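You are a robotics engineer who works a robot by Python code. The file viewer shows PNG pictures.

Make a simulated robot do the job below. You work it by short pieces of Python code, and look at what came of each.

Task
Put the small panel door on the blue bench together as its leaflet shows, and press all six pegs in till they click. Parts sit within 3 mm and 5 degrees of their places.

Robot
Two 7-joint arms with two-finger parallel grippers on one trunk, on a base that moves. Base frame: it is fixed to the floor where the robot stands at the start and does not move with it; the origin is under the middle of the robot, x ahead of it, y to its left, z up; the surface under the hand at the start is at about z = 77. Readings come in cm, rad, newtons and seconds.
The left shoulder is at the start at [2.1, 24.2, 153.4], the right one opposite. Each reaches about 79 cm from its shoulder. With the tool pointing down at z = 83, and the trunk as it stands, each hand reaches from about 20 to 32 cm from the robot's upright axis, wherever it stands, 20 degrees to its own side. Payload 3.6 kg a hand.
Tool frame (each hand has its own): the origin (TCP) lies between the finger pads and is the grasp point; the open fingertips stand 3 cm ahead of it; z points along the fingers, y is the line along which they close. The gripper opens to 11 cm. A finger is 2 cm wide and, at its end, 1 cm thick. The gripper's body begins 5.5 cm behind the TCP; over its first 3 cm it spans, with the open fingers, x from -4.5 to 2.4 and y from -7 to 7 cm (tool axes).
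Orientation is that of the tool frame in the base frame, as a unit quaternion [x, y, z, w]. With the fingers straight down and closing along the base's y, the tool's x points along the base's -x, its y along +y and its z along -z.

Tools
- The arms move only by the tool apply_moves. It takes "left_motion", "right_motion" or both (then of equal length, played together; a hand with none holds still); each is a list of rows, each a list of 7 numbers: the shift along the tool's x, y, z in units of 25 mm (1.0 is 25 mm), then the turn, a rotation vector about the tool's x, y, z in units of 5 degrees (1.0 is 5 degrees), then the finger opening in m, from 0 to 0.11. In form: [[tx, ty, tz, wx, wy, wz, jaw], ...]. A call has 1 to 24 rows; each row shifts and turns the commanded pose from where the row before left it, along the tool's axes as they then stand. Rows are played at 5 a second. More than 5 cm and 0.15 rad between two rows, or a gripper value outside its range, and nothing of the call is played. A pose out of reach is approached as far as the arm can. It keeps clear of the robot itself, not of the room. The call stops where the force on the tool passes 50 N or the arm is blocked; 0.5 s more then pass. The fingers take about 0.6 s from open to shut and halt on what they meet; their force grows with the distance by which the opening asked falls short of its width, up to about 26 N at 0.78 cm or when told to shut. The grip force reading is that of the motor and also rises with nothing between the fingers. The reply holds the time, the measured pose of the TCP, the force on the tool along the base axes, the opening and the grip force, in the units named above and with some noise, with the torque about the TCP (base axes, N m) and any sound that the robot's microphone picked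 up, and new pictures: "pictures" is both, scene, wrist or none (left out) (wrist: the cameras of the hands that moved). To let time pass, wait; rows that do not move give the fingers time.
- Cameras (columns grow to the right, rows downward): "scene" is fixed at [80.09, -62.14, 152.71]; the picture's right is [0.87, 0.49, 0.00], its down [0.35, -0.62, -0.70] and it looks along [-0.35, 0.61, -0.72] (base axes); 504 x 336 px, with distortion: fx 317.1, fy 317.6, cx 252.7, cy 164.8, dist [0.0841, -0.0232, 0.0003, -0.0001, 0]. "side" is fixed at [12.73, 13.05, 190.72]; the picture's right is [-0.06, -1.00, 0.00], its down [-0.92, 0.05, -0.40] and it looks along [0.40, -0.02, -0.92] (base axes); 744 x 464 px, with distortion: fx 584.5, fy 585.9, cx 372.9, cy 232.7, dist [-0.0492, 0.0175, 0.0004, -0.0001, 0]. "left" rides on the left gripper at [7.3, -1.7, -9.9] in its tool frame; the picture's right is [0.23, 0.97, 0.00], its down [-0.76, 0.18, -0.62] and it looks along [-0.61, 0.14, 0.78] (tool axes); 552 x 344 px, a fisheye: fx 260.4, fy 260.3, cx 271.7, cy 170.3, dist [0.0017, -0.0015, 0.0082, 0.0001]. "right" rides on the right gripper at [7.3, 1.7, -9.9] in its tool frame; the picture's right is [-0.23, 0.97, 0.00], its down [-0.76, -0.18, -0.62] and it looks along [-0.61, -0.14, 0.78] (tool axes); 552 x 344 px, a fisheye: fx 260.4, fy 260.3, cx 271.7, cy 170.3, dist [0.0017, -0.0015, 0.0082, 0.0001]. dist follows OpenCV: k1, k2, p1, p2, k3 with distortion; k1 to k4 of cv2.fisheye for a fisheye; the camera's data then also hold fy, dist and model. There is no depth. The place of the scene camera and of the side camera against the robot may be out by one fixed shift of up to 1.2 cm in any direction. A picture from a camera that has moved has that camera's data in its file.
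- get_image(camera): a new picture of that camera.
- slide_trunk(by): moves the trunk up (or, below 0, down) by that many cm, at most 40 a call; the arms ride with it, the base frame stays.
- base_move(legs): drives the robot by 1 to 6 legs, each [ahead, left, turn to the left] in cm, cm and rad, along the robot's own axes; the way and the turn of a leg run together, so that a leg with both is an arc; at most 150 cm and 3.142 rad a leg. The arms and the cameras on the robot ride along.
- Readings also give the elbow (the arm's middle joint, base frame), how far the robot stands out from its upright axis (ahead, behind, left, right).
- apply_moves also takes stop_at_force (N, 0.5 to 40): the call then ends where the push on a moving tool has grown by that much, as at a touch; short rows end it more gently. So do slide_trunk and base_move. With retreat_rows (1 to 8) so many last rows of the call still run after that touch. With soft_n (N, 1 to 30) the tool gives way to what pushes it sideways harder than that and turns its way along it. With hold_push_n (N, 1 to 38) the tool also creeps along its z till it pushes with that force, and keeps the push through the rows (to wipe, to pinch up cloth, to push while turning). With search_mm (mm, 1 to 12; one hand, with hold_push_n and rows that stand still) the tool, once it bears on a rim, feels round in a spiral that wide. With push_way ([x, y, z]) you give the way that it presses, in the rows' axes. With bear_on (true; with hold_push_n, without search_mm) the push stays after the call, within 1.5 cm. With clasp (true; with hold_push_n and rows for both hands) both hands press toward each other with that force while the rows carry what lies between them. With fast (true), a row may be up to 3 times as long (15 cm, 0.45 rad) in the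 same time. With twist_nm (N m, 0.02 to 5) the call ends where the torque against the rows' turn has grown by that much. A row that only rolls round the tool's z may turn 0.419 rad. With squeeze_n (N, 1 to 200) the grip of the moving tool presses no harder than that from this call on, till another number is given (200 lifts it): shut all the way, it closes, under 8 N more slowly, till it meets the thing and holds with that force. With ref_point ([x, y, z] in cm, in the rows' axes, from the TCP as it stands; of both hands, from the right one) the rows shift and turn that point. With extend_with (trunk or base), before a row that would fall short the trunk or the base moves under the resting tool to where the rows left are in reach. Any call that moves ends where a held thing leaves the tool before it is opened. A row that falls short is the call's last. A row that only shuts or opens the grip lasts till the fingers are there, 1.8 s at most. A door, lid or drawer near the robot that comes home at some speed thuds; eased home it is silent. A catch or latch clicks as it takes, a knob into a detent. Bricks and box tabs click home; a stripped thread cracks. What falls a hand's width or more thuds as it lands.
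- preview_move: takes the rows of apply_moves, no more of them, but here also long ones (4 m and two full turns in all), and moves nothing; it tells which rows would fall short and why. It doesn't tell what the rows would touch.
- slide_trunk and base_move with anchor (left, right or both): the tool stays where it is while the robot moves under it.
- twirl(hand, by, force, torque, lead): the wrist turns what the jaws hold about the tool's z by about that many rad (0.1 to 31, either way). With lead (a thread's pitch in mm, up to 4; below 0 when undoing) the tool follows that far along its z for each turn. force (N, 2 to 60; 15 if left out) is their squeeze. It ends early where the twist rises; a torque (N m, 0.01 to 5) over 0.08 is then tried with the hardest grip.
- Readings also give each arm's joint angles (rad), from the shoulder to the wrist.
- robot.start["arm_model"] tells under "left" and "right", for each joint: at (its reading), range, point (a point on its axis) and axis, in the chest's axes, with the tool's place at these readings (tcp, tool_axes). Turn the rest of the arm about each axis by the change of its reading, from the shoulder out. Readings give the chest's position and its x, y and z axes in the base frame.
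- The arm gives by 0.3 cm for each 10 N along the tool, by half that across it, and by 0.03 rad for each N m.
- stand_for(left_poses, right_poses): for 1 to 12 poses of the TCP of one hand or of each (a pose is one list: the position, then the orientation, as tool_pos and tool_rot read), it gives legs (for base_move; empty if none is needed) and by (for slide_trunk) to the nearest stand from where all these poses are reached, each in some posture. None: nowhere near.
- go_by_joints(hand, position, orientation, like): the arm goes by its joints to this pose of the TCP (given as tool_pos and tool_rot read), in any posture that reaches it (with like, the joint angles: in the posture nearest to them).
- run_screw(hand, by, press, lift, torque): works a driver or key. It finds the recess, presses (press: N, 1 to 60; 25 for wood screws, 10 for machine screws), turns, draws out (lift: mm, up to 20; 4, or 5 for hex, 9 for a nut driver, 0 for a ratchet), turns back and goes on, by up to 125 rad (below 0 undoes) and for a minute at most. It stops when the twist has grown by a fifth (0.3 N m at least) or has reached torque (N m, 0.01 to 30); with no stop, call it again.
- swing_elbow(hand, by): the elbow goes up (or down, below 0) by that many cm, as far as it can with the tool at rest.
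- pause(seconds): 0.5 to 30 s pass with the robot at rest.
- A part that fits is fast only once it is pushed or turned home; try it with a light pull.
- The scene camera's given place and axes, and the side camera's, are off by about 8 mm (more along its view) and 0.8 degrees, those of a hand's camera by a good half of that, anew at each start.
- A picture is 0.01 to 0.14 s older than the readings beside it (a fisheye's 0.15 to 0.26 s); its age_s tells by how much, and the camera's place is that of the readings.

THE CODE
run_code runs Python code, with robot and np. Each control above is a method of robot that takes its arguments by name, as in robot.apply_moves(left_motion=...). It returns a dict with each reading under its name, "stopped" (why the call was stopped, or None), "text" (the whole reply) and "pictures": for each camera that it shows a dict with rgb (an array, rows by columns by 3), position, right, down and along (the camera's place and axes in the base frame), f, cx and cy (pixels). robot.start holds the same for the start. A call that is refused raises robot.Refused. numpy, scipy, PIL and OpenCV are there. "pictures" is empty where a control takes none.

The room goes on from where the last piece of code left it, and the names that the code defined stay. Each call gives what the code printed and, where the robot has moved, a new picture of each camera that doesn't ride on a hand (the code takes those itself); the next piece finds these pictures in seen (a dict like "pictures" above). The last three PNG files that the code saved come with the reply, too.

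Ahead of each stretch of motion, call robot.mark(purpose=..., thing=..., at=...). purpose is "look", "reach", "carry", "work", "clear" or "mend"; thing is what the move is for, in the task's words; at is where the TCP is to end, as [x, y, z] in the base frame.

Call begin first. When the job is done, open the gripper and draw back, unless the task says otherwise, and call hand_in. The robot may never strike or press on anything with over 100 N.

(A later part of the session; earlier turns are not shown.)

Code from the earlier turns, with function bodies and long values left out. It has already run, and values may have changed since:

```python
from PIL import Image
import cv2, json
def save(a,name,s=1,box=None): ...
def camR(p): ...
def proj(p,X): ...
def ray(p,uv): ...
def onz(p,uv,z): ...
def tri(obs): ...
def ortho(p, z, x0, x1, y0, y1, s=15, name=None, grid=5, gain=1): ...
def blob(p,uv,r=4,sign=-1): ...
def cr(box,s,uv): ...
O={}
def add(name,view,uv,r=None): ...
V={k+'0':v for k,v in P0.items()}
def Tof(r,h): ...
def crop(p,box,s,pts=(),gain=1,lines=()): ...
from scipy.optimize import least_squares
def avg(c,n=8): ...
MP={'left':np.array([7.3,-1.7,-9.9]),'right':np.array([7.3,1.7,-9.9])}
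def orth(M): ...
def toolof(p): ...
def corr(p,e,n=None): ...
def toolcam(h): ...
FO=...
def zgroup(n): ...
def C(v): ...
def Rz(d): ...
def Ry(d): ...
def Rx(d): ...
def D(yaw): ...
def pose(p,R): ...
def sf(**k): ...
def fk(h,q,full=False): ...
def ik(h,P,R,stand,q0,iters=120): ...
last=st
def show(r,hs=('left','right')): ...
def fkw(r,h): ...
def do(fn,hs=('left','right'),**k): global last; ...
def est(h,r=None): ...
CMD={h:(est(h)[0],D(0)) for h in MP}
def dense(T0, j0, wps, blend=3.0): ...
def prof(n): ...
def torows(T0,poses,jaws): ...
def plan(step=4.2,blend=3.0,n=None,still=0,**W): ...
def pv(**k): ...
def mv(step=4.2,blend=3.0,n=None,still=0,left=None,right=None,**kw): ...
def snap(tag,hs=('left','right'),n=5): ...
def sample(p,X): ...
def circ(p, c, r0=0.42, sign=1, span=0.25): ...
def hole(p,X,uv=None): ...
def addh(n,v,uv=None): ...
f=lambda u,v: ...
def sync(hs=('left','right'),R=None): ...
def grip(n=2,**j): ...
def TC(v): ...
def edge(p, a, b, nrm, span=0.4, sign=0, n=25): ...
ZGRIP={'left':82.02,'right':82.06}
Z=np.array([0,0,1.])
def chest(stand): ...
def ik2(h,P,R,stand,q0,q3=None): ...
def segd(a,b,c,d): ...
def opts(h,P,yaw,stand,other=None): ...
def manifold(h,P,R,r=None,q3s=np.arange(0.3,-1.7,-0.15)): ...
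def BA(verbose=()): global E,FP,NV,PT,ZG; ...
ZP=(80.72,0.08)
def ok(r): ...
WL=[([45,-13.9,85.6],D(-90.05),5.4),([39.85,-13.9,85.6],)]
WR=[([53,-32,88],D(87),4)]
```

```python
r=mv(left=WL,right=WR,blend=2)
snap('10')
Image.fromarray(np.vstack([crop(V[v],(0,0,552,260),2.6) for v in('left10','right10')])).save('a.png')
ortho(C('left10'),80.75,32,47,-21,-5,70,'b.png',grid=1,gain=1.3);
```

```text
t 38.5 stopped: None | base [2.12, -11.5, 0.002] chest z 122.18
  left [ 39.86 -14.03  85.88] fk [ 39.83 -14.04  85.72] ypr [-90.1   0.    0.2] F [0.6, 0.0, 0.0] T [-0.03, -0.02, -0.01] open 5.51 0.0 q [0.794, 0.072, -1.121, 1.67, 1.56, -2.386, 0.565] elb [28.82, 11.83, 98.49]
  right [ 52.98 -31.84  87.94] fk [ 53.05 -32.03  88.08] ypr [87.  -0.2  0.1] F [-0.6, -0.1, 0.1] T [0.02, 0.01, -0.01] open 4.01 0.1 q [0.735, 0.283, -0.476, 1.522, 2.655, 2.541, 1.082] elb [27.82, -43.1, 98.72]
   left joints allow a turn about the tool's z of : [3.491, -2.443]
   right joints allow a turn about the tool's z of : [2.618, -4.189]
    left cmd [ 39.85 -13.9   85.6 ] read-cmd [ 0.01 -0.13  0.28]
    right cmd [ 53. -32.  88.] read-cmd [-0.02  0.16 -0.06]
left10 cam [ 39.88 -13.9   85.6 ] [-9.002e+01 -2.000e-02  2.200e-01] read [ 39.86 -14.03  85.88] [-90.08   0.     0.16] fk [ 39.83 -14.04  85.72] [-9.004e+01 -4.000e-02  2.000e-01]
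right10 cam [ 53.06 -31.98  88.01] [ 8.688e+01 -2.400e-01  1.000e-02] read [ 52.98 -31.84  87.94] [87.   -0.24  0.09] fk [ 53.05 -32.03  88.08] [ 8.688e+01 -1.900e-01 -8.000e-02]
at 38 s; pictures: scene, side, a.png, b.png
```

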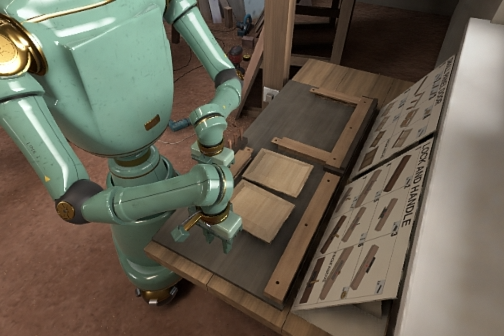

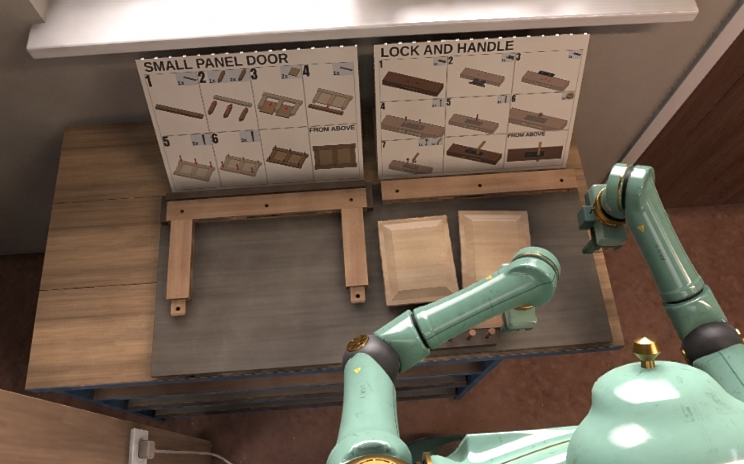

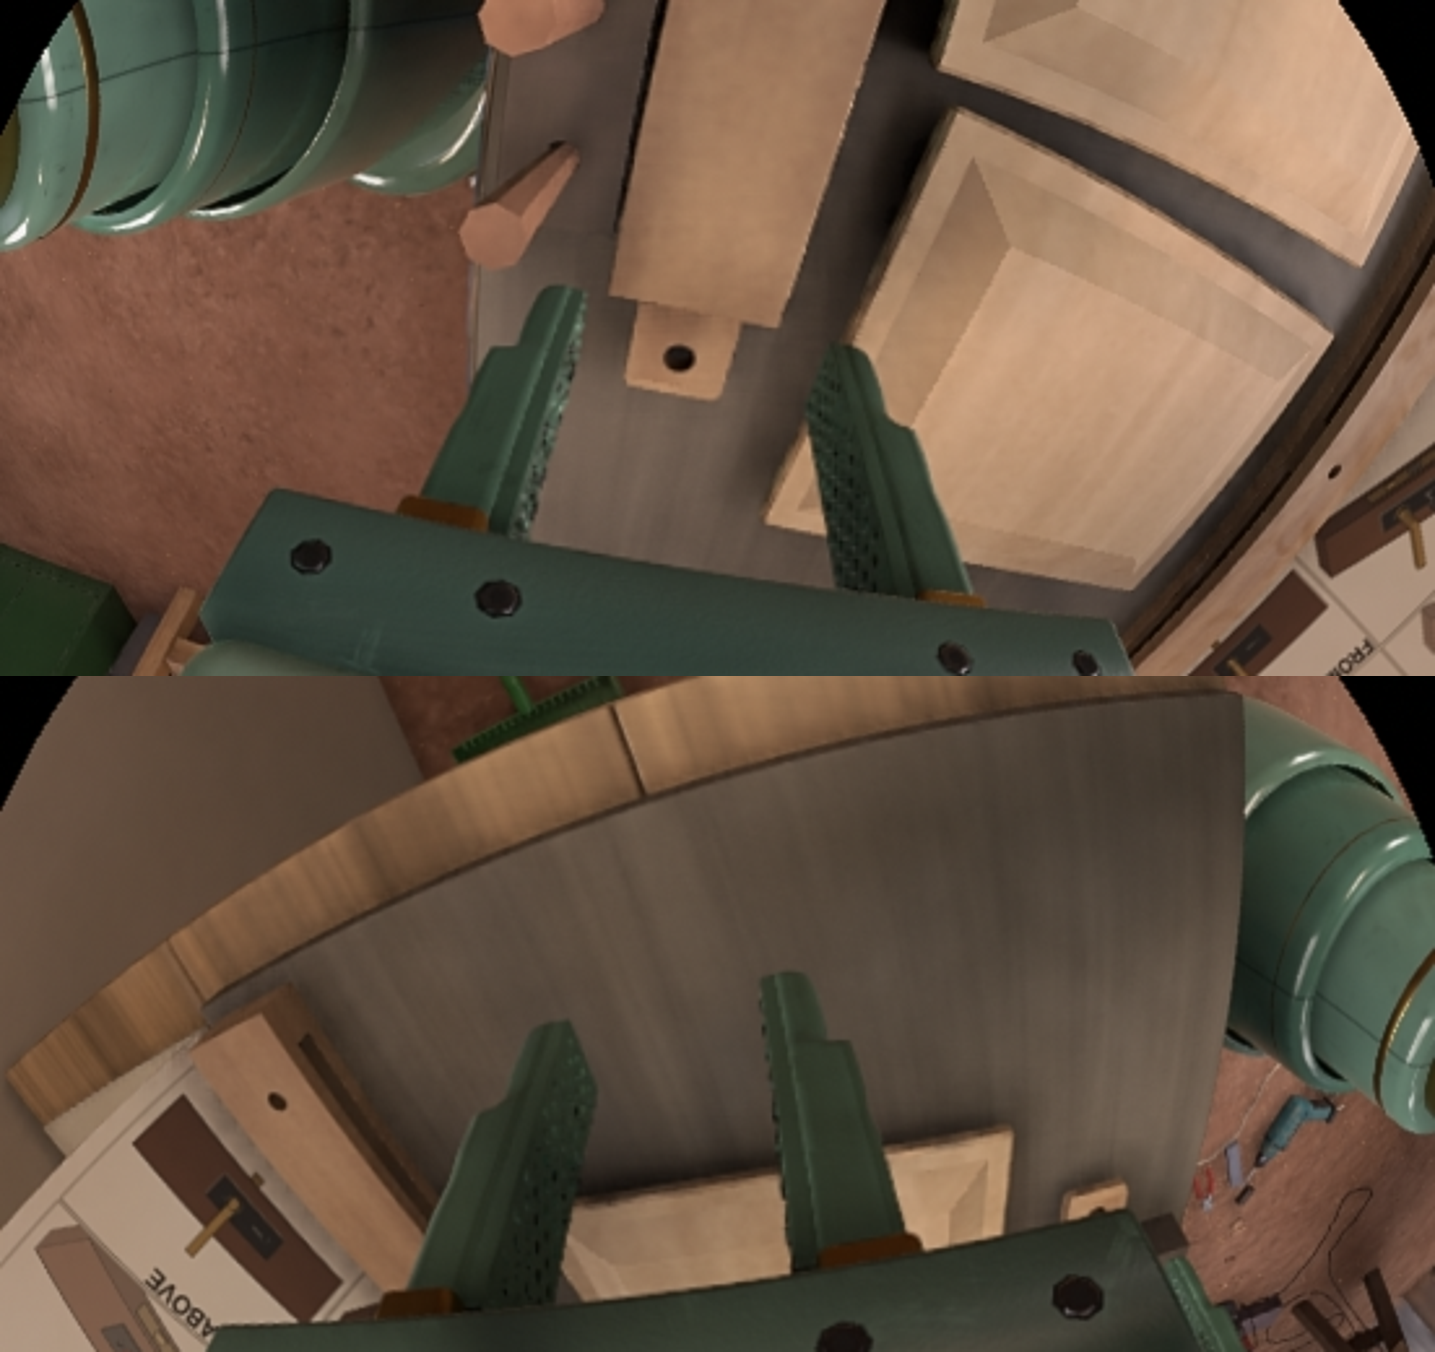

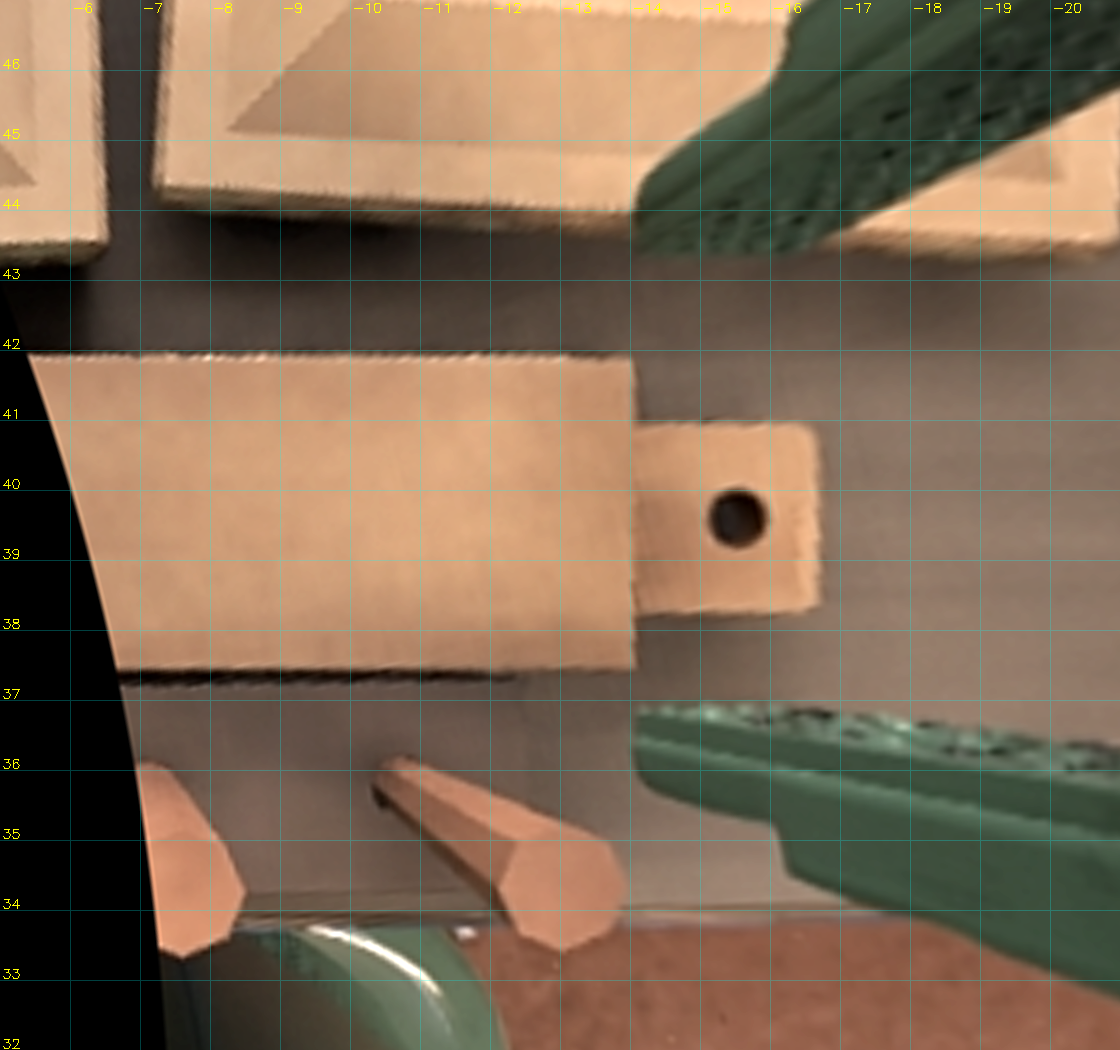

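```python
r=mv(left=[([39.73,-13.62,84],),([39.73,-13.62,81.95],)],n=7,blend=1,stop_at_force=6)
snap('11',('left',))
ortho(C('left11'),80.75,32,47,-21,-5,70,'b.png',grid=1,gain=1.3);
print(hole(C('left11'),PT['BR']),proj(C('left11'),PT['BR']))
```

```text
t 40.5 stopped: None | base [2.12, -11.5, 0.002] chest z 122.21
  left [ 39.73 -13.56  82.03] fk [ 39.77 -13.58  82.11] ypr [-90.    0.1   0.1] F [0.6, -1.0, 0.9] T [-0.02, -0.02, 0.03] open 5.51 0.0 q [0.721, 0.075, -1.11, 1.607, 1.393, -2.258, 0.41] elb [26.99, 12.4, 96.93]
   left joints allow a turn about the tool's z of : [3.316, -2.618]
    left cmd [ 39.73 -13.62  81.95] read-cmd [0.   0.06 0.08]
left11 cam [ 39.78 -13.38  82.06] [-9.004e+01  9.000e-02  6.000e-02] read [ 39.73 -13.56  82.03] [-9.e+01  8.e-02  8.e-02] fk [ 39.77 -13.58  82.11] [-90.11   0.     0.15]
(array([261.69217467, 175.69928295]), np.float64(0.42956039466490825), np.float64(0.011316237322214586)) [261.1874917  178.29607727]
at 41 s; pictures: scene, side, b.png
```

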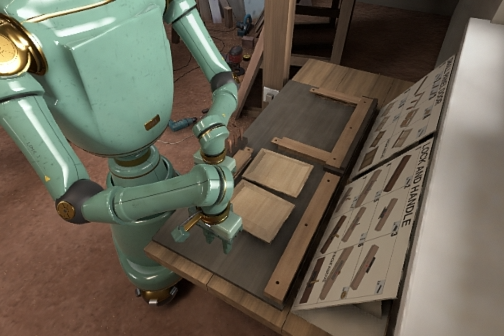

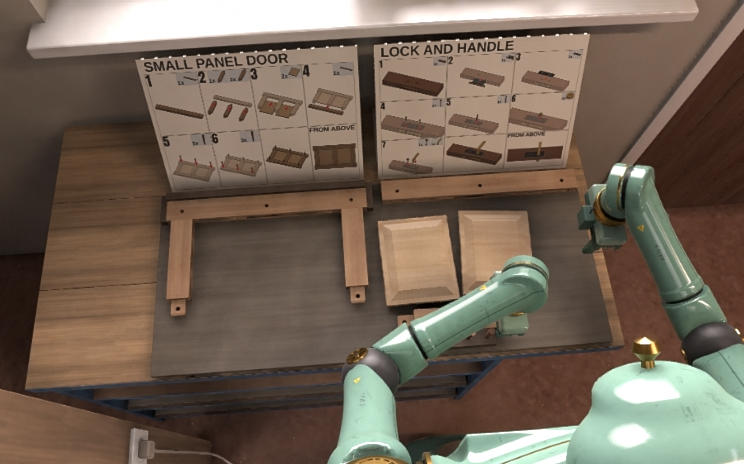

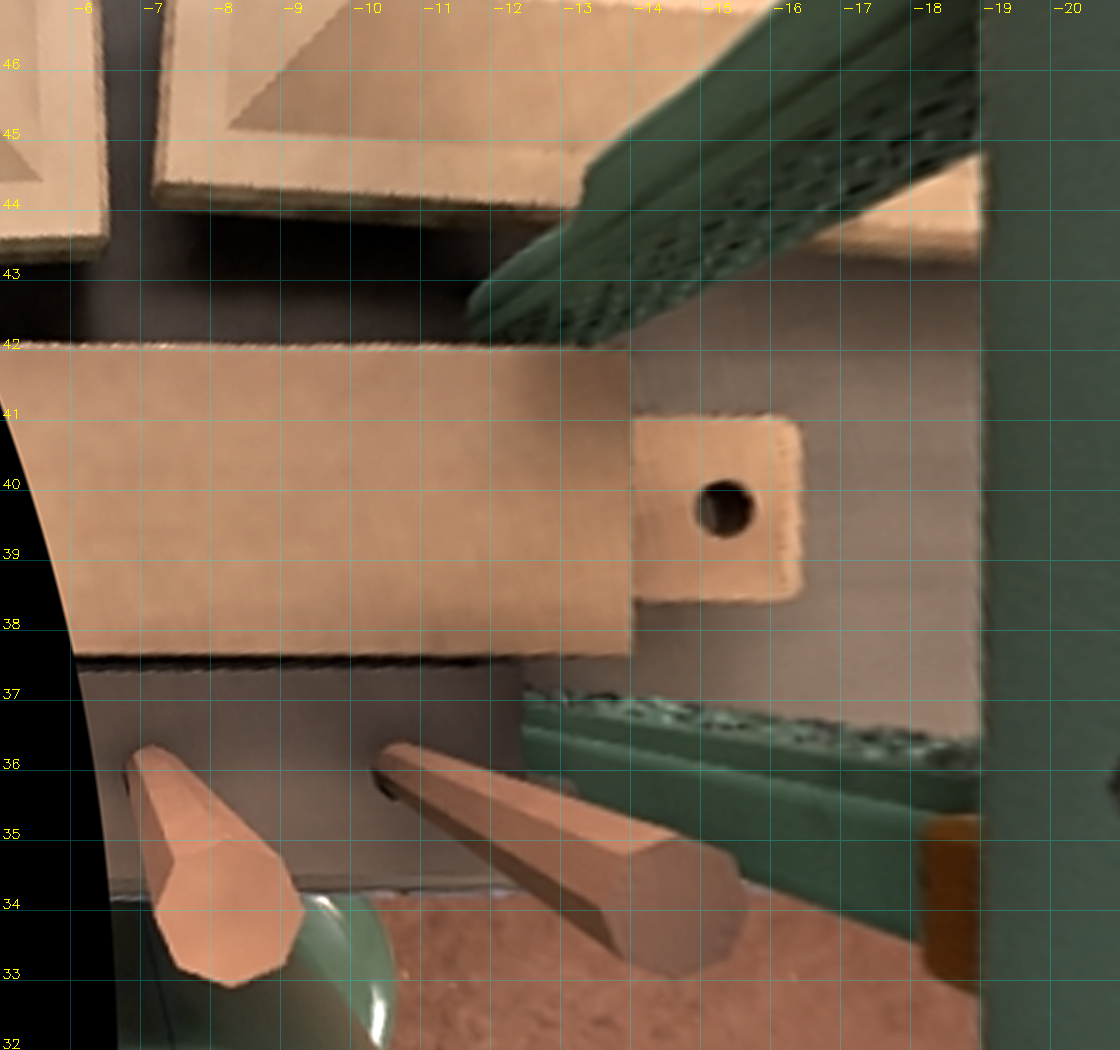

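```python
grip(3,left=3.4); snap('12',('left',)); ZGRIP['left']=CMD['left'][0][2]
robot.mark(purpose='carry',thing='middle rail',at=[44.3,31.25,82])
r=mv(left=[([39.85,-13.75,83.8],),([42.5,-13.75,86.3],)],n=5,blend=1,still=1)
snap('13',('left',))
Image.fromarray(np.vstack([crop(V[v],(0,0,552,260),2.6) for v in('left12','left13')])).save('a.png')
for v in('left12','left13'):
    print(v,[edge(TC(v),(7,s*2.25,1.4),(1.8,s*2.25,1.4),(0,1,0)) for s in(-1,1)],circ(TC(v),(-2.4,0,2.1)))
```

```text
t 41.5 stopped: None | base [2.12, -11.5, 0.002] chest z 122.21
  left [ 39.71 -13.55  82.02] fk [ 39.74 -13.54  82.09] ypr [-90.    0.1   0.1] F [0.3, -2.4, 0.7] T [0.02, -0.05, 0.06] open 4.46 26.2 q [0.719, 0.077, -1.108, 1.609, 1.393, -2.257, 0.41] elb [27.02, 12.21, 97.12]
   left_mean force : [0.24, -1.4, 0.84]
   right_mean force : [0.07, 0.04, 0.11]
   left joints allow a turn about the tool's z of : [3.316, -2.618]
left12 cam [ 39.76 -13.36  82.06] [-8.998e+01  6.000e-02  8.000e-02] read [ 39.71 -13.55  82.02] [-9.e+01  8.e-02  8.e-02] fk [ 39.74 -13.54  82.09] [-8.999e+01 -9.000e-02  8.000e-02]
t 42.9 stopped: None | base [2.12, -11.5, 0.002] chest z 122.15
  left [ 42.57 -13.58  86.37] fk [ 42.57 -13.64  86.36] ypr [-90.2  -0.2  -0.1] F [1.2, 0.2, -0.1] T [-0.05, 0.03, -0.02] open 4.46 26.3 q [0.819, 0.051, -1.058, 1.593, 1.557, -2.389, 0.485] elb [29.49, 11.39, 98.98]
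   left joints allow a turn about the tool's z of : [3.491, -2.618]
    left cmd [ 42.5  -13.75  86.3 ] read-cmd [0.07 0.17 0.07]
left13 cam [ 42.59 -13.61  86.4 ] [-90.07  -0.15  -0.  ] read [ 42.57 -13.58  86.37] [-9.016e+01 -2.400e-01 -8.000e-02] fk [ 42.57 -13.64  86.36] [-9.005e+01 -1.200e-01  3.000e-02]
left12 [array([0.074, 0.03 , 0.016]), array([0.104, 0.051, 0.009])] (array([-2.52153412, -0.00577258,  2.1       ]), np.float64(0.43630662751935984), np.float64(0.007861008909580715))
left13 [array([0.098, 0.071, 0.008]), array([0.111, 0.04 , 0.018])] (array([-2.55540748,  0.00520007,  2.1       ]), np.float64(0.4155357685313662), np.float64(0.026774578192860523))
at 43 s; pictures: scene, side, a.png
```

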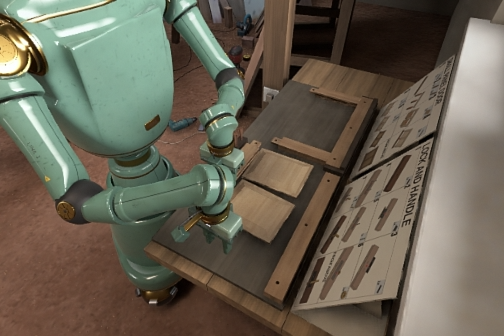

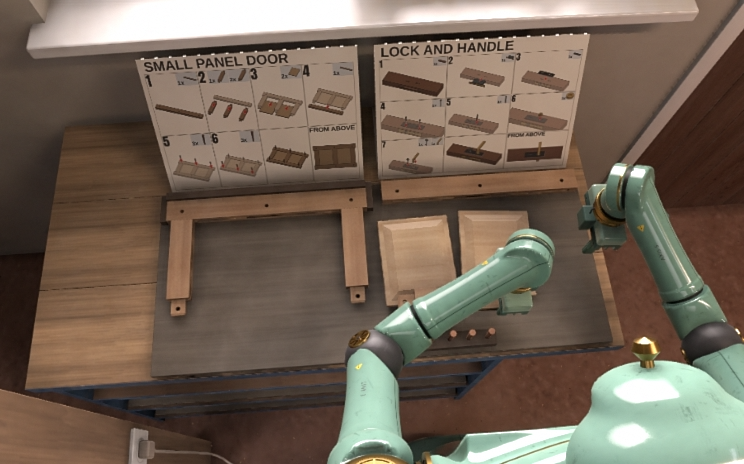

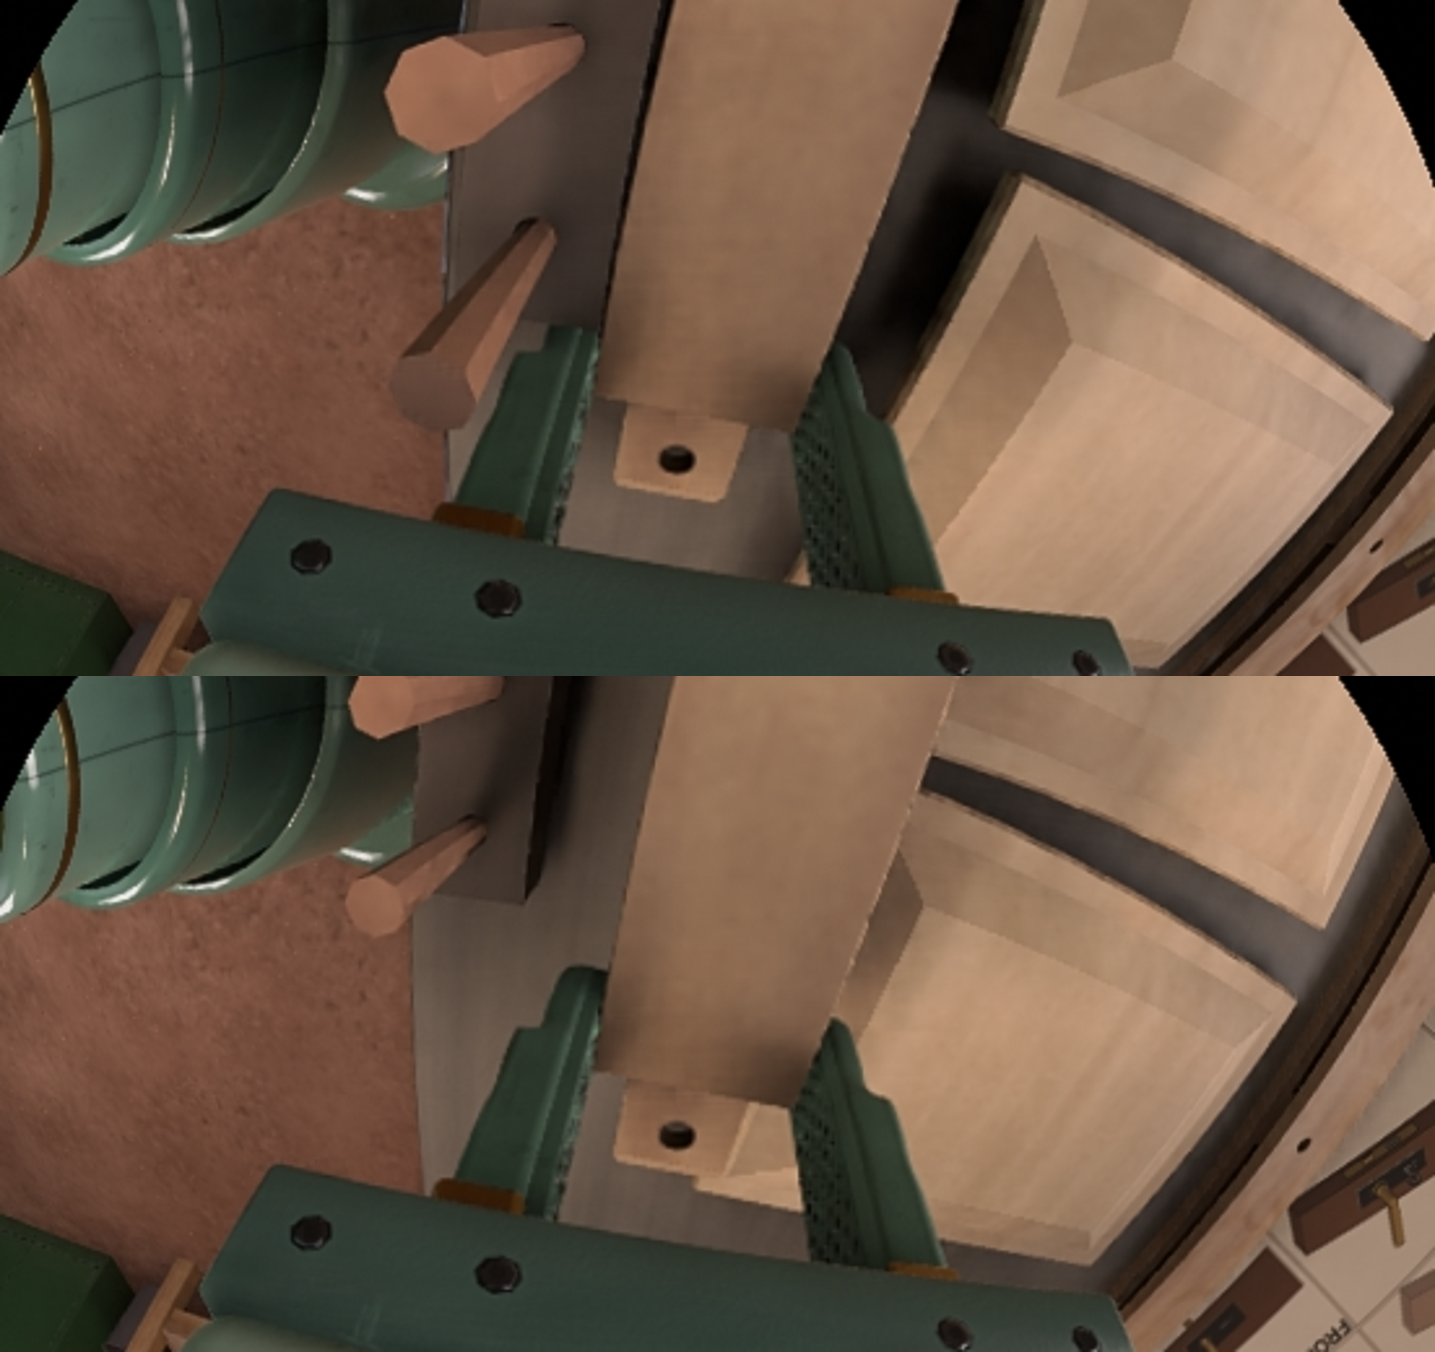

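```python
TH=0.88; U=Rz(TH)[:,0]; Wv=Rz(TH)[:,1]
RB=D(-180+TH+0.55); FB=np.array([66.2,31.58,ZGRIP['left']+0.12])-18.28*RB[:,0]-0.2*RB[:,1]; print(FB)
WL=[(FB-4.2*U+4*Z-2*Wv,RB),(FB-3.8*U+0.6*Z,)]
pv(left=WL)
r=mv(left=WL,still=1)
snap('14',('left',)); V['side14']=avg('side'); V['scene14']=avg('scene')
Image.fromarray(crop(V['left14'],(0,0,552,260),2.6)).save('a.png')
ortho(C('side14'),80.7,40,72,8,56,30,'c.png',grid=2,gain=1.2);
```

```text
[47.920702   31.32374903 82.07      ]
rows 15
every row is in reach
t 47.1 stopped: None | base [2.12, -11.5, 0.002] chest z 122.23
  left [44.19 31.27 82.72] fk [44.01 31.3  82.62] ypr [-1.783e+02  1.000e-01 -2.000e-01] F [-0.1, 0.1, -1.4] T [0.01, 0.03, 0.01] open 4.46 26.1 q [0.323, 0.852, -0.257, 1.639, 1.524, -1.986, -2.234] elb [15.34, 35.38, 101.8]
   left joints allow a turn about the tool's z of : [0.698, -5.236]
    left cmd [44.12 31.27 82.67] read-cmd [0.07 0.   0.05]
left14 cam [44.03 31.46 82.61] [-1.783e+02  4.000e-02 -1.300e-01] read [44.19 31.27 82.72] [-1.7828e+02  1.2000e-01 -2.3000e-01] fk [44.01 31.3  82.62] [-1.7833e+02  1.2000e-01 -9.0000e-02]
at 47 s; pictures: scene, side, a.png, c.png
```

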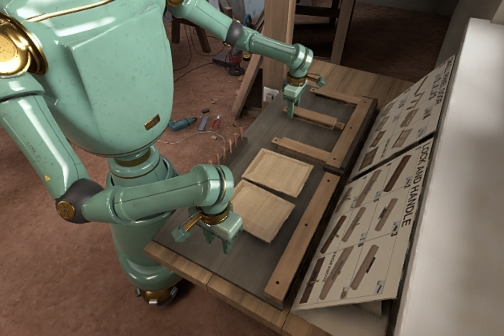

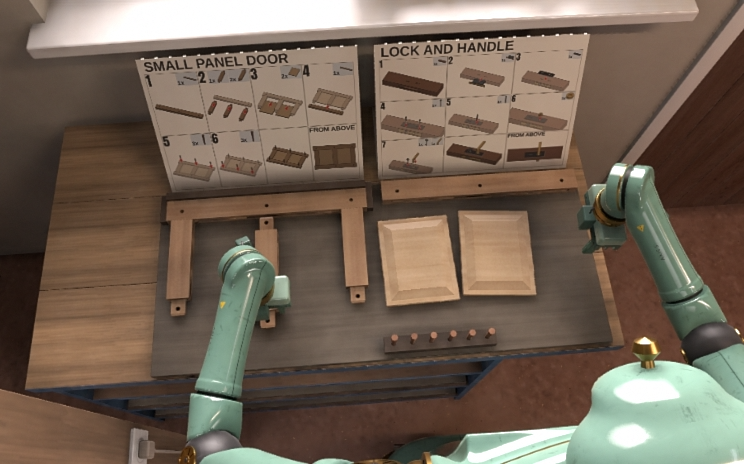

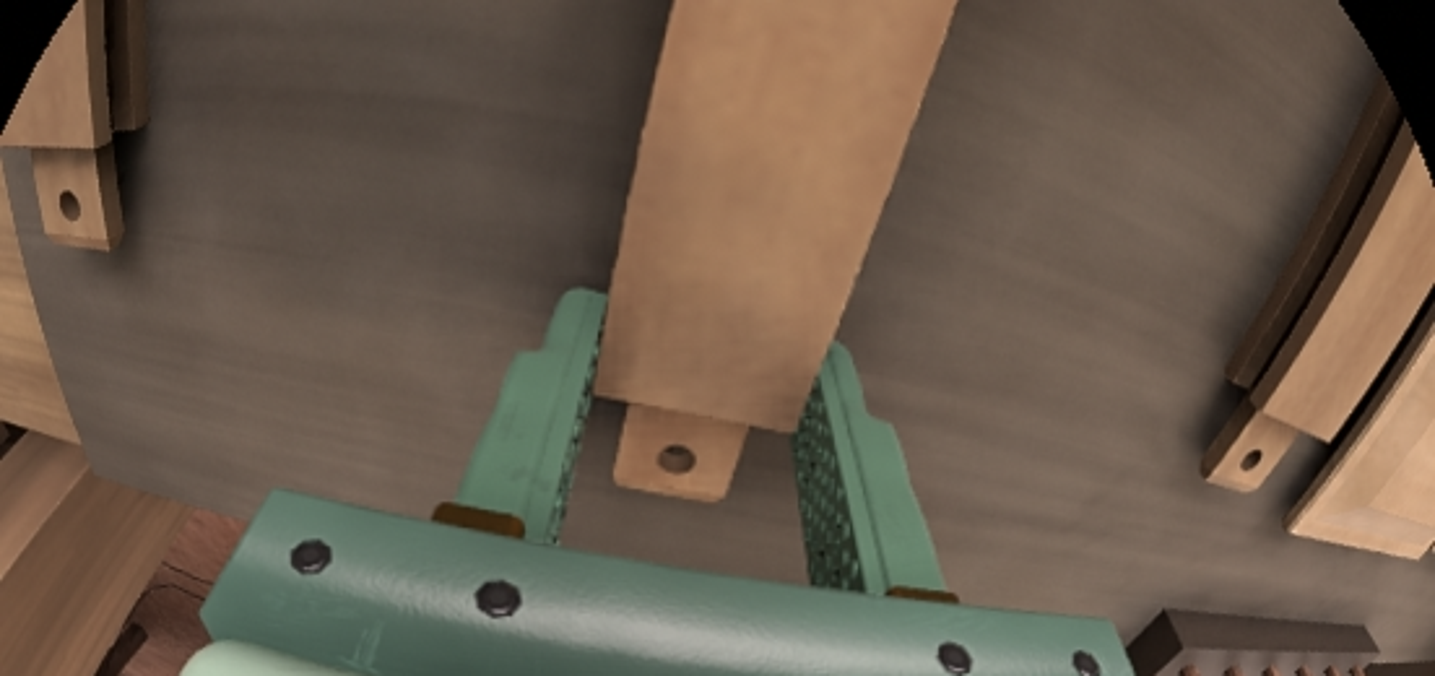

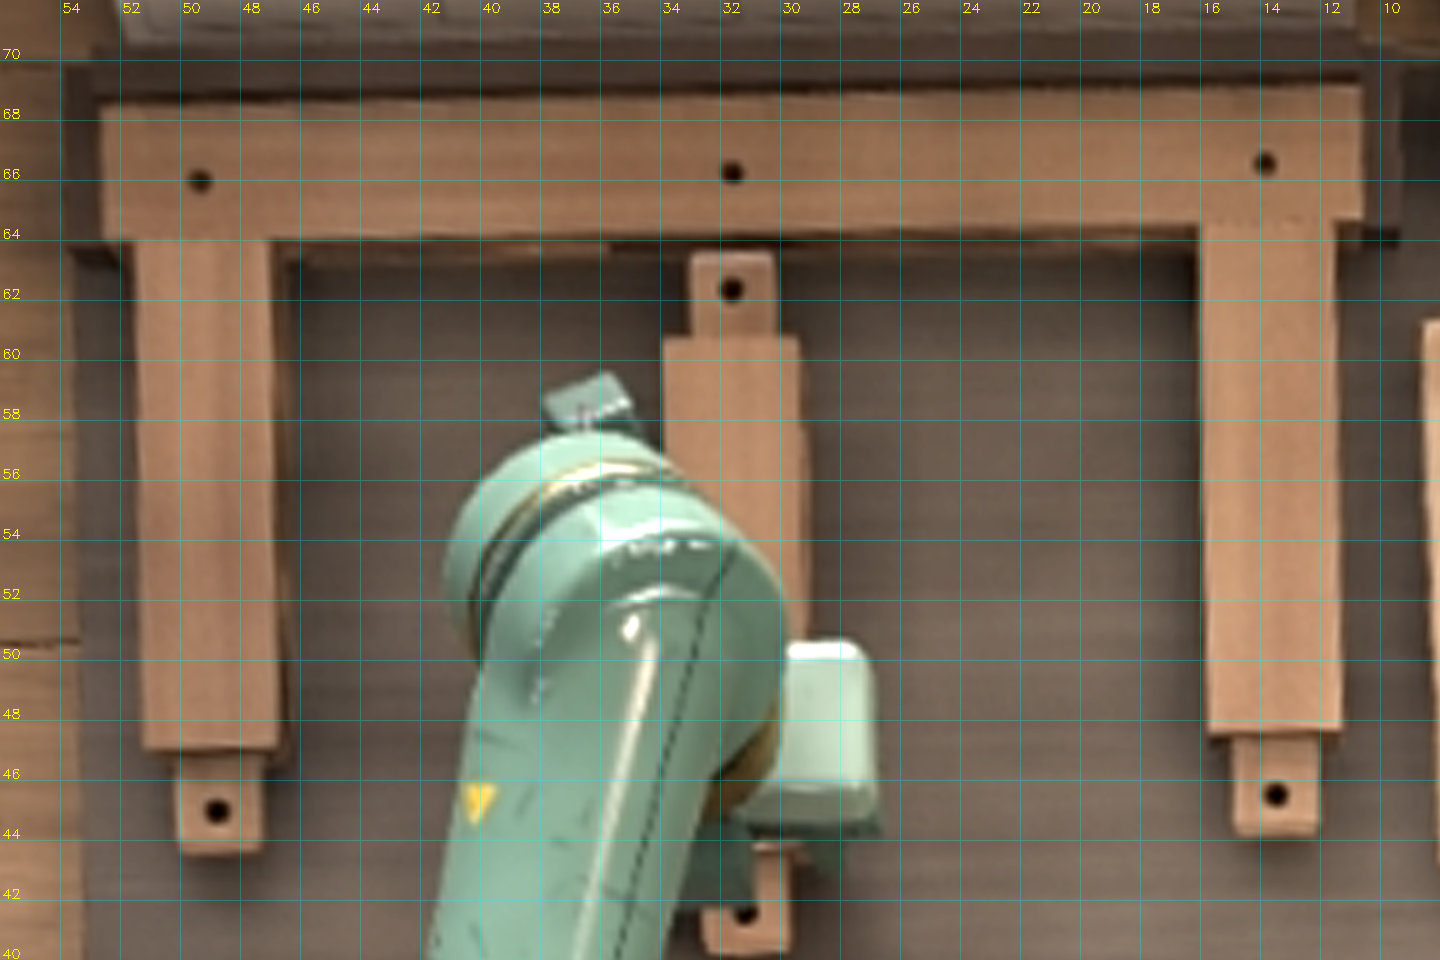

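```python
for n,v,uv in [('hL','left14',(70,205)),('hR','left14',(1251,459)),('BR','left10',(679,357)),('S2M','left10',(1335,471)),('S2R','right10',(277,1101))]: addh(n,v,f(*uv))
robot.mark(purpose='work',thing='middle rail into the first stile',at=[float(x) for x in FB])
RB=D(-180+TH+0.28)
r=mv(left=[(FB-3.5*U,RB),(FB+0.4*U,)],n=14,blend=0.3,still=2,stop_at_force=12)
snap('15',('left',)); V['side15']=avg('side')
ortho(C('side15'),80.75,40,72,8,56,30,'c.png',grid=2,gain=1.2);
```

```text
hL left14 [-0.7 -1.3] 0.45 0.009
hR left14 [ 0.5 -1.2] 0.43 0.013
BR left10 [-2.  -2.6] 0.43 0.008
S2M left10 [ 0.1 -2.6] 0.4 0.018
S2R right10 [0.6 0.8] 0.4 0.011
t 50.8 stopped: stopped in row 16 (left hand): the force on the tool changed by as much as was asked; the commanded pose now lies on the row's line, as far along as the tool got | base [2.13, -11.5, 0.002] chest z 122.23
  left [47.99 31.43 82.1 ] fk [47.82 31.4  82.03] ypr [-1.789e+02 -1.000e-01 -2.000e-01] F [-5.3, -0.4, 0.7] T [0.01, 0.06, 0.02] open 4.46 25.8 q [0.48, 0.768, -0.318, 1.454, 1.475, -1.995, -2.314] elb [18.8, 33.69, 101.38]
   left_mean force : [-11.78, -1.29, 0.65]
   right_mean force : [-0.2, -0.17, -0.35]
   left joints allow a turn about the tool's z of : [0.698, -6.283]
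   stopped in row 16 (left hand) : the force on the tool changed by as much as was asked; the commanded pose now lies on the row's line, as far along as the tool got
    left cmd [47.99 31.43 82.1 ] read-cmd [0. 0. 0.]
left15 cam [47.9  31.49 82.01] [-1.7877e+02 -1.5000e-01 -8.0000e-02] read [47.99 31.43 82.1 ] [-1.7885e+02 -1.1000e-01 -2.3000e-01] fk [47.82 31.4  82.03] [-1.7878e+02 -1.9000e-01 -8.0000e-02]
at 51 s; pictures: scene, side, c.png
```

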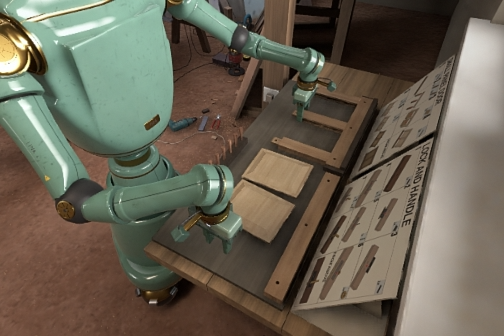

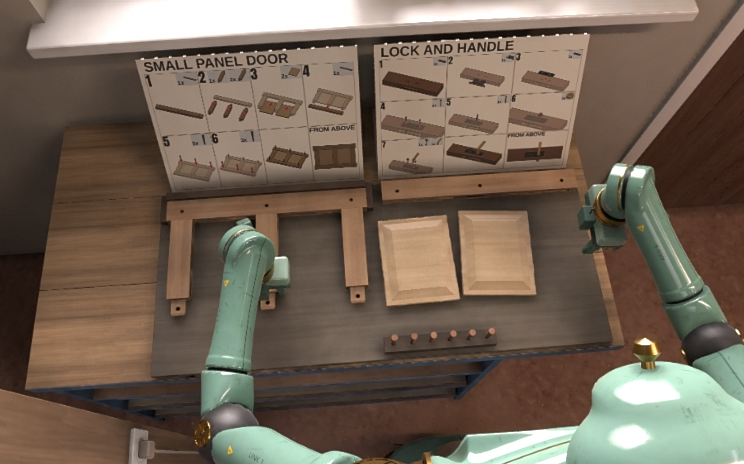

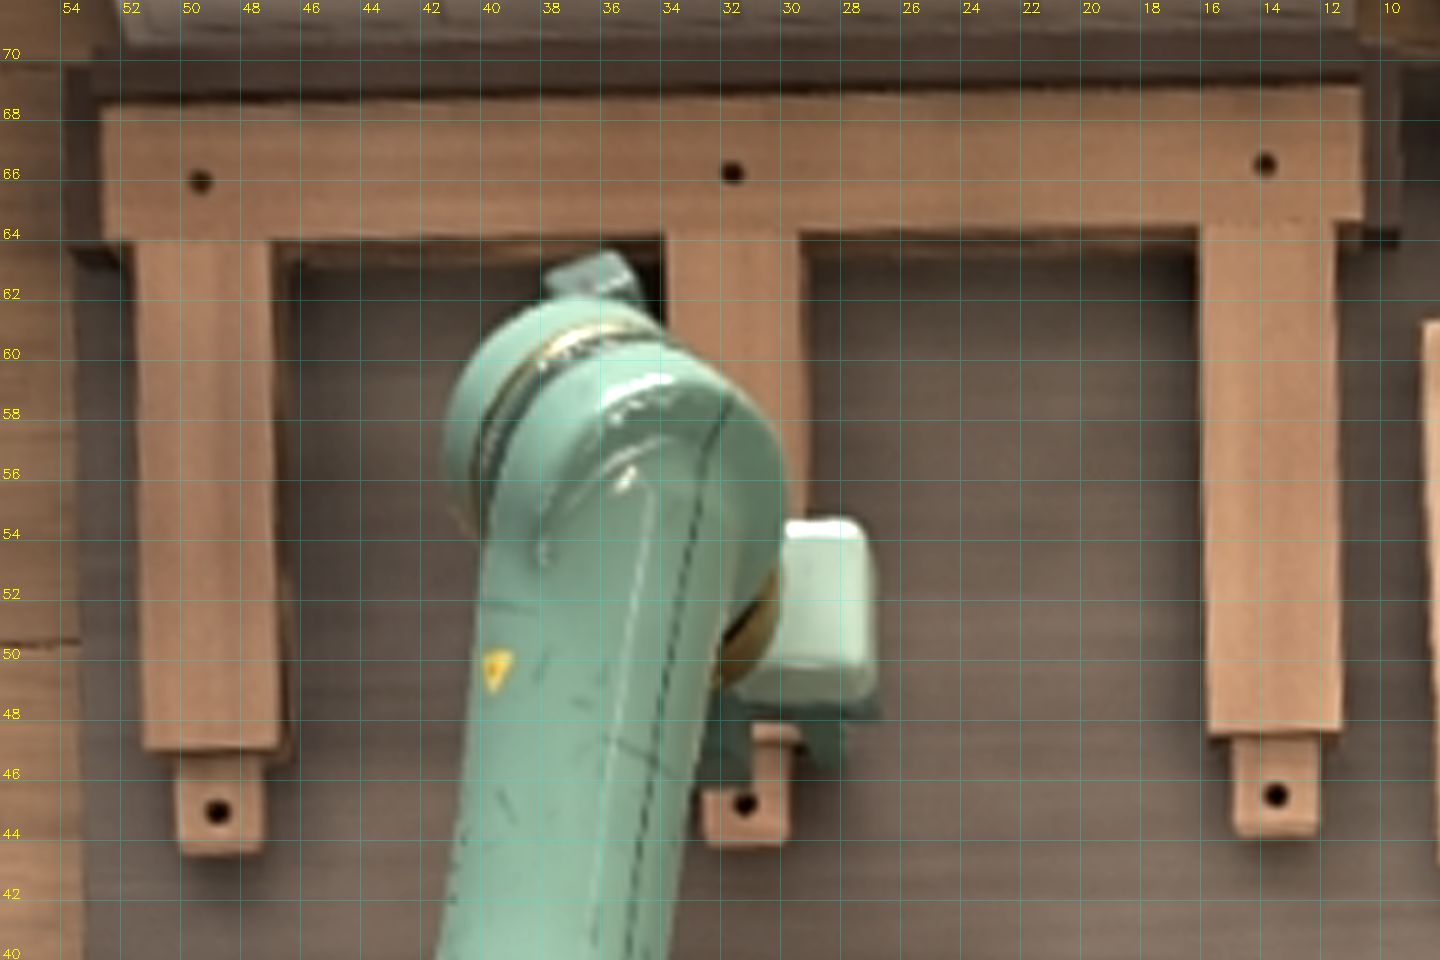

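```python
sync(('left',),R='keep'); CMD['left']=(CMD['left'][0],RB)
add('hM','side15',proj(C('side15'),[45.2,31.15,80.75]),3.5); PT['hM']=onz(C('side15'),O['hM']['side15'],ZG[1])
ZP=(80.68,0.06); BA('thP')
# vertical section at left rail's shoulder plane
def section(p,o,a,b,ra,rb,s=80,gain=1.5):
    A=np.arange(ra[0],ra[1],1/s); B=np.arange(rb[1],rb[0],-1/s)
    uv=proj(p,np.array(o)+A[None,:,None]*np.array(a)+B[:,None,None]*np.array(b)).astype(np.float32)
    im=np.clip(cv2.remap(p['rgb'],uv[...,0],uv[...,1],cv2.INTER_CUBIC).astype(float)*gain,0,255).astype(np.uint8)
    for z in np.arange(np.ceil(rb[0]*2)/2,rb[1],0.5):
        r=int((rb[1]-z)*s); im[r,::4]=(0,255,255); cv2.putText(im,'%g'%z,(2,r-2),0,0.45,(255,255,0),1)
    for z in np.arange(np.ceil(ra[0]),ra[1],1):
        r=int((z-ra[0])*s); im[::4,r]=(0,255,255); cv2.putText(im,'%g'%z,(r+2,12),0,0.45,(255,255,0),1)
    return im
Image.fromarray(np.vstack([section(C('left14'),PT['hL']*[1,1,0]-2.25*Wv,U,Z,(-2,9),(77.5,81.5),120),section(C('left14'),PT['hR']*[1,1,0]+2.25*Wv,U,Z,(-2,9),(77.5,81.5),120,2),section(C('left12'),PT['P2NL']*[1,1,0],-Rz(-3.5)[:,1],Z,(-2,9),(77.5,81.5),120,2)])).save('a.png')
def clasp_poses(c,yaw,z=81.7,half=8.25,tilt=5):
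    Rp=Rz(yaw); out={}
    for h,s in(('left',1),('right',-1)):
        R=Rp@Rx(-s*tilt)@D(-s*90); out[h]=(np.array([c[0],c[1],z])+Rp@[0,s*(half+2.3*np.sin(np.radians(tilt))),0],R)
    return out
def opts2(h,T,stand,q0):
    print(h,T[0].round(1),stand)
    for q3 in (0.3,0,-0.3,-0.5,-0.7,-0.9,-1.1,-1.3):
        q,e,(sh,el,wr),elc=ik2(h,T[0],T[1],stand,q0,q3)
        if e<0.1: print('     ',q.round(2),el.round(0),elc.round(0))
QL=[0.7,0,0,1.3,1.2,-2.2,0]; QR=[0.7,0,0,1.3,2.4,2.3,1.2]
print(clasp_poses((53,0),0)['left'][1].round(2))
cp=clasp_poses((37.5,40.1),0.9)
for s in [(2,18,20,122),(2,14,35,122),(2,14,45,122),(2,14,35,116)]:
    opts2('left',cp['left'],s,QL); opts2('right',cp['right'],s,QR)
```

```text
cost 69.05017226778575 257
scene [-0.65 -0.01  0.37] [-0.06  0.13  0.14]
side [ 0.43  0.03 -0.68] [-0.75  0.2   0.18]
left [ 0.18 -0.1  -0.63] [-0.04 -0.07 -0.21]
right [ 0.86 -0.43  0.42] [ 0.05 -0.53  0.04]
z [80.72 80.01 79.91 86.01] [0.06 0.06 0.07 0.19] finger [ 0.95 -0.05  3.11] [0.02 0.02 0.07]
P1FL [61.52  8.59 79.91] [0.06 0.06 0.07] maxres 0.7
P1FR [62.02 -5.78 79.92] [0.06 0.05 0.07] maxres 1.0
P1NR [44.02 -6.68 79.91] [0.04 0.05 0.07] maxres 0.7
P2FL [62.89 -8.5  79.91] [0.07 0.06 0.07] maxres 1.1
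P2FR [ 62.   -23.05  79.91] [0.07 0.06 0.07] maxres 0.4
P2NL [44.86 -7.47 79.91] [0.04 0.05 0.07] maxres 0.9
P2NR [ 43.93 -21.87  79.91] [0.04 0.05 0.07] maxres 1.5
P1NL [43.44  7.94 79.91] [0.06 0.08 0.07] maxres 0.4
tL [65.98 49.33 80.72] [0.06 0.05 0.06] maxres 0.1
tM [66.24 31.59 80.71] [0.05 0.05 0.06] maxres 0.2
tR [66.48 13.8  80.72] [0.06 0.05 0.06] maxres 0.1
hL [45.17 48.98 80.01] [0.05 0.06 0.07] maxres 0.0
hR [45.71 13.5  80.01] [0.03 0.04 0.07] maxres 0.1
hM [45.52 31.31 80.01] [0.07 0.07 0.07] maxres 0.0
Traceback (most recent call last):
  File "code35", line 15, in <module>
    Image.fromarray(np.vstack([section(C('left14'),PT['hL']*[1,1,0]-2.25*Wv,U,Z,(-2,9),(77.5,81.5),120),section(C('left14'),PT['hR']*[1,1,0]+2.25*Wv,U,Z,(-2,9),(77.5,81.5),120,2),section(C('left12'),PT['P2NL']*[1,1,0],-Rz(-3.5)[:,1],Z,(-2,9),(77.5,81.5),120,2)])).save('a.png')
                               ~~~~~~~^^^^^^^^^^^^^^^^^^^^^^^^^^^^^^^^^^^^^^^^^^^^^^^^^^^^^^^^^^^^^^^^^
  File "code35", line 11, in section
    r=int((rb[1]-z)*s); im[r,::4]=(0,255,255); cv2.putText(im,'%g'%z,(2,r-2),0,0.45,(255,255,0),1)
                        ~~^^^^^^^
IndexError: index 480 is out of bounds for axis 0 with size 480
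at 51 s; pictures: none, as the robot has not moved
```

```python
Image.fromarray(np.vstack([section(C('left14'),PT['hL']*[1,1,0]-2.25*Wv,U,Z,(-2,8.9),(77.6,81.4),120),section(C('left14'),PT['hR']*[1,1,0]+2.25*Wv,U,Z,(-2,8.9),(77.6,81.4),120,2),section(C('left12'),PT['P2NL']*[1,1,0],-Rz(-3.5)[:,1],Z,(-2,8.9),(77.6,81.4),120,2)])).save('a.png')
def clasp_poses(c,yaw,z=81.7,half=8.25,tilt=5):
    Rp=Rz(yaw); out={}
    for h,s in(('left',1),('right',-1)):
        R=Rp@Rx(-s*tilt)@D(-s*90); out[h]=(np.array([c[0],c[1],z])+Rp@[0,s*(half+2.3*np.sin(np.radians(tilt))),0],R)
    return out
def opts2(h,T,stand,q0):
    print(h,T[0].round(1),stand)
    for q3 in (0.3,0,-0.3,-0.5,-0.7,-0.9,-1.1,-1.3):
        q,e,(sh,el,wr),elc=ik2(h,T[0],T[1],stand,q0,q3)
        if e<0.1: print('     ',q.round(2),el.round(0),elc.round(0))
QL=[0.7,0,0,1.3,1.2,-2.2,0]; QR=[0.7,0,0,1.3,2.4,2.3,1.2]
print(clasp_poses((53,0),0)['left'][1].round(2))
cp=clasp_poses((37.5,40.1),0.9)
for s in [(2,18,20,122),(2,14,35,122),(2,14,45,122),(2,14,35,116)]:
    opts2('left',cp['left'],s,QL); opts2('right',cp['right'],s,QR)
```

```text
[[-0.    1.    0.  ]
 [ 1.    0.   -0.09]
 [-0.09 -0.   -1.  ]]
left [37.4 48.5 81.7] (2, 18, 20, 122)
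      [ 0.36 -0.2   0.    1.7   0.94 -2.59 -0.84] [11. 41. 93.] [ 16.  18. -28.]
      [ 0.41  0.11 -0.3   1.7   1.3  -2.53 -0.53] [ 9. 49. 93.] [ 17.  27. -27.]
      [ 0.49  0.29 -0.5   1.7   1.41 -2.36 -0.45] [ 9. 54. 94.] [ 18.  32. -26.]
      [ 0.59  0.43 -0.7   1.7   1.48 -2.18 -0.42] [10. 59. 97.] [ 20.  35. -23.]
      [ 0.71  0.53 -0.9   1.7   1.52 -2.01 -0.4 ] [ 11.  62. 100.] [ 22.  38. -20.]
      [ 0.84  0.61 -1.1   1.7   1.56 -1.84 -0.4 ] [ 12.  64. 102.] [ 23.  40. -17.]
      [ 0.98  0.65 -1.3   1.7   1.59 -1.69 -0.4 ] [ 13.  66. 105.] [ 24.  41. -14.]
right [37.6 31.7 81.7] (2, 18, 20, 122)
      [ 0.27 -0.28 -0.5   1.67  2.12  2.4   1.5 ] [19.  9. 93.] [ 12. -14. -28.]
      [ 0.4  -0.09 -0.7   1.67  2.41  2.38  1.76] [24.  5. 93.] [ 16. -19. -28.]
      [ 0.55  0.05 -0.9   1.67  2.73  2.27  2.06] [30.  3. 94.] [ 20. -24. -26.]
left [37.4 48.5 81.7] (2, 14, 35, 122)
      [ 0.56 -0.37  0.    1.34  0.6  -2.33 -1.2 ] [12. 37. 97.] [ 20.  13. -23.]
      [ 0.6  -0.15 -0.3   1.34  0.99 -2.37 -0.92] [10. 42. 96.] [ 22.  19. -24.]
      [ 0.66 -0.01 -0.5   1.34  1.18 -2.3  -0.8 ] [ 9. 46. 96.] [ 23.  23. -23.]
      [ 0.74  0.11 -0.7   1.34  1.33 -2.19 -0.73] [ 9. 50. 98.] [ 25.  26. -22.]
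      [ 0.84  0.21 -0.9   1.34  1.44 -2.05 -0.69] [  9.  53. 100.] [ 26.  28. -19.]
      [ 0.95  0.28 -1.1   1.34  1.53 -1.9  -0.68] [  9.  56. 102.] [ 28.  30. -17.]
      [ 1.07  0.32 -1.3   1.34  1.61 -1.75 -0.68] [ 10.  58. 105.] [ 29.  31. -14.]
right [37.6 31.7 81.7] (2, 14, 35, 122)
      [ 0.21 -0.29 -0.3   1.79  2.02  2.42  1.5 ] [20.  9. 92.] [ 11. -15. -28.]
      [ 0.31 -0.06 -0.5   1.79  2.28  2.45  1.75] [26.  5. 92.] [ 14. -21. -29.]
      [ 0.43  0.12 -0.7   1.79  2.6   2.36  2.07] [32.  3. 93.] [ 17. -26. -27.]
left [37.4 48.5 81.7] (2, 14, 45, 122)
      [ 0.7  -0.35 -0.3   1.07  0.74 -2.19 -1.13] [10. 40. 99.] [ 23.  13. -20.]
      [ 0.75 -0.23 -0.5   1.07  0.96 -2.17 -1.01] [ 9. 43. 99.] [ 24.  16. -20.]
      [ 0.82 -0.14 -0.7   1.07  1.15 -2.1  -0.93] [  9.  46. 100.] [ 26.  18. -19.]
      [ 0.9  -0.06 -0.9   1.07  1.31 -2.01 -0.87] [  8.  49. 101.] [ 27.  20. -18.]
      [ 1.    0.01 -1.1   1.07  1.45 -1.89 -0.85] [  9.  51. 103.] [ 29.  22. -16.]
      [ 1.1   0.05 -1.3   1.07  1.58 -1.76 -0.84] [  9.  53. 105.] [ 30.  23. -14.]
right [37.6 31.7 81.7] (2, 14, 45, 122)
      [ 0.17 -0.05 -0.3   1.95  2.15  2.52  1.64] [25.  6. 91.] [ 10. -22. -30.]
      [ 0.27  0.18 -0.5   1.95  2.47  2.44  1.99] [31.  3. 92.] [ 13. -28. -29.]
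      [ 0.39  0.36 -0.7   1.95  2.79  2.29  2.33] [37.  2. 94.] [ 15. -33. -27.]
left [37.4 48.5 81.7] (2, 14, 35, 116)
      [ 0.72  0.01 -0.5   1.56  1.58 -2.75 -0.37] [10. 48. 90.] [ 25.  23. -22.]
      [ 0.82  0.16 -0.7   1.56  1.64 -2.52 -0.38] [10. 53. 92.] [ 26.  27. -20.]
      [ 0.94  0.27 -0.9   1.56  1.68 -2.29 -0.41] [10. 56. 95.] [ 28.  30. -17.]
      [ 1.07  0.35 -1.1   1.56  1.72 -2.09 -0.44] [10. 59. 98.] [ 29.  32. -13.]
      [ 1.21  0.4  -1.3   1.56  1.76 -1.9  -0.47] [ 11.  61. 101.] [ 30.  34. -10.]
right [37.6 31.7 81.7] (2, 14, 35, 116)
      [ 0.69  0.28 -0.9   1.98  2.77  2.53  2.26] [40.  3. 90.] [ 23. -31. -22.]
at 51 s; pictures: a.png
```

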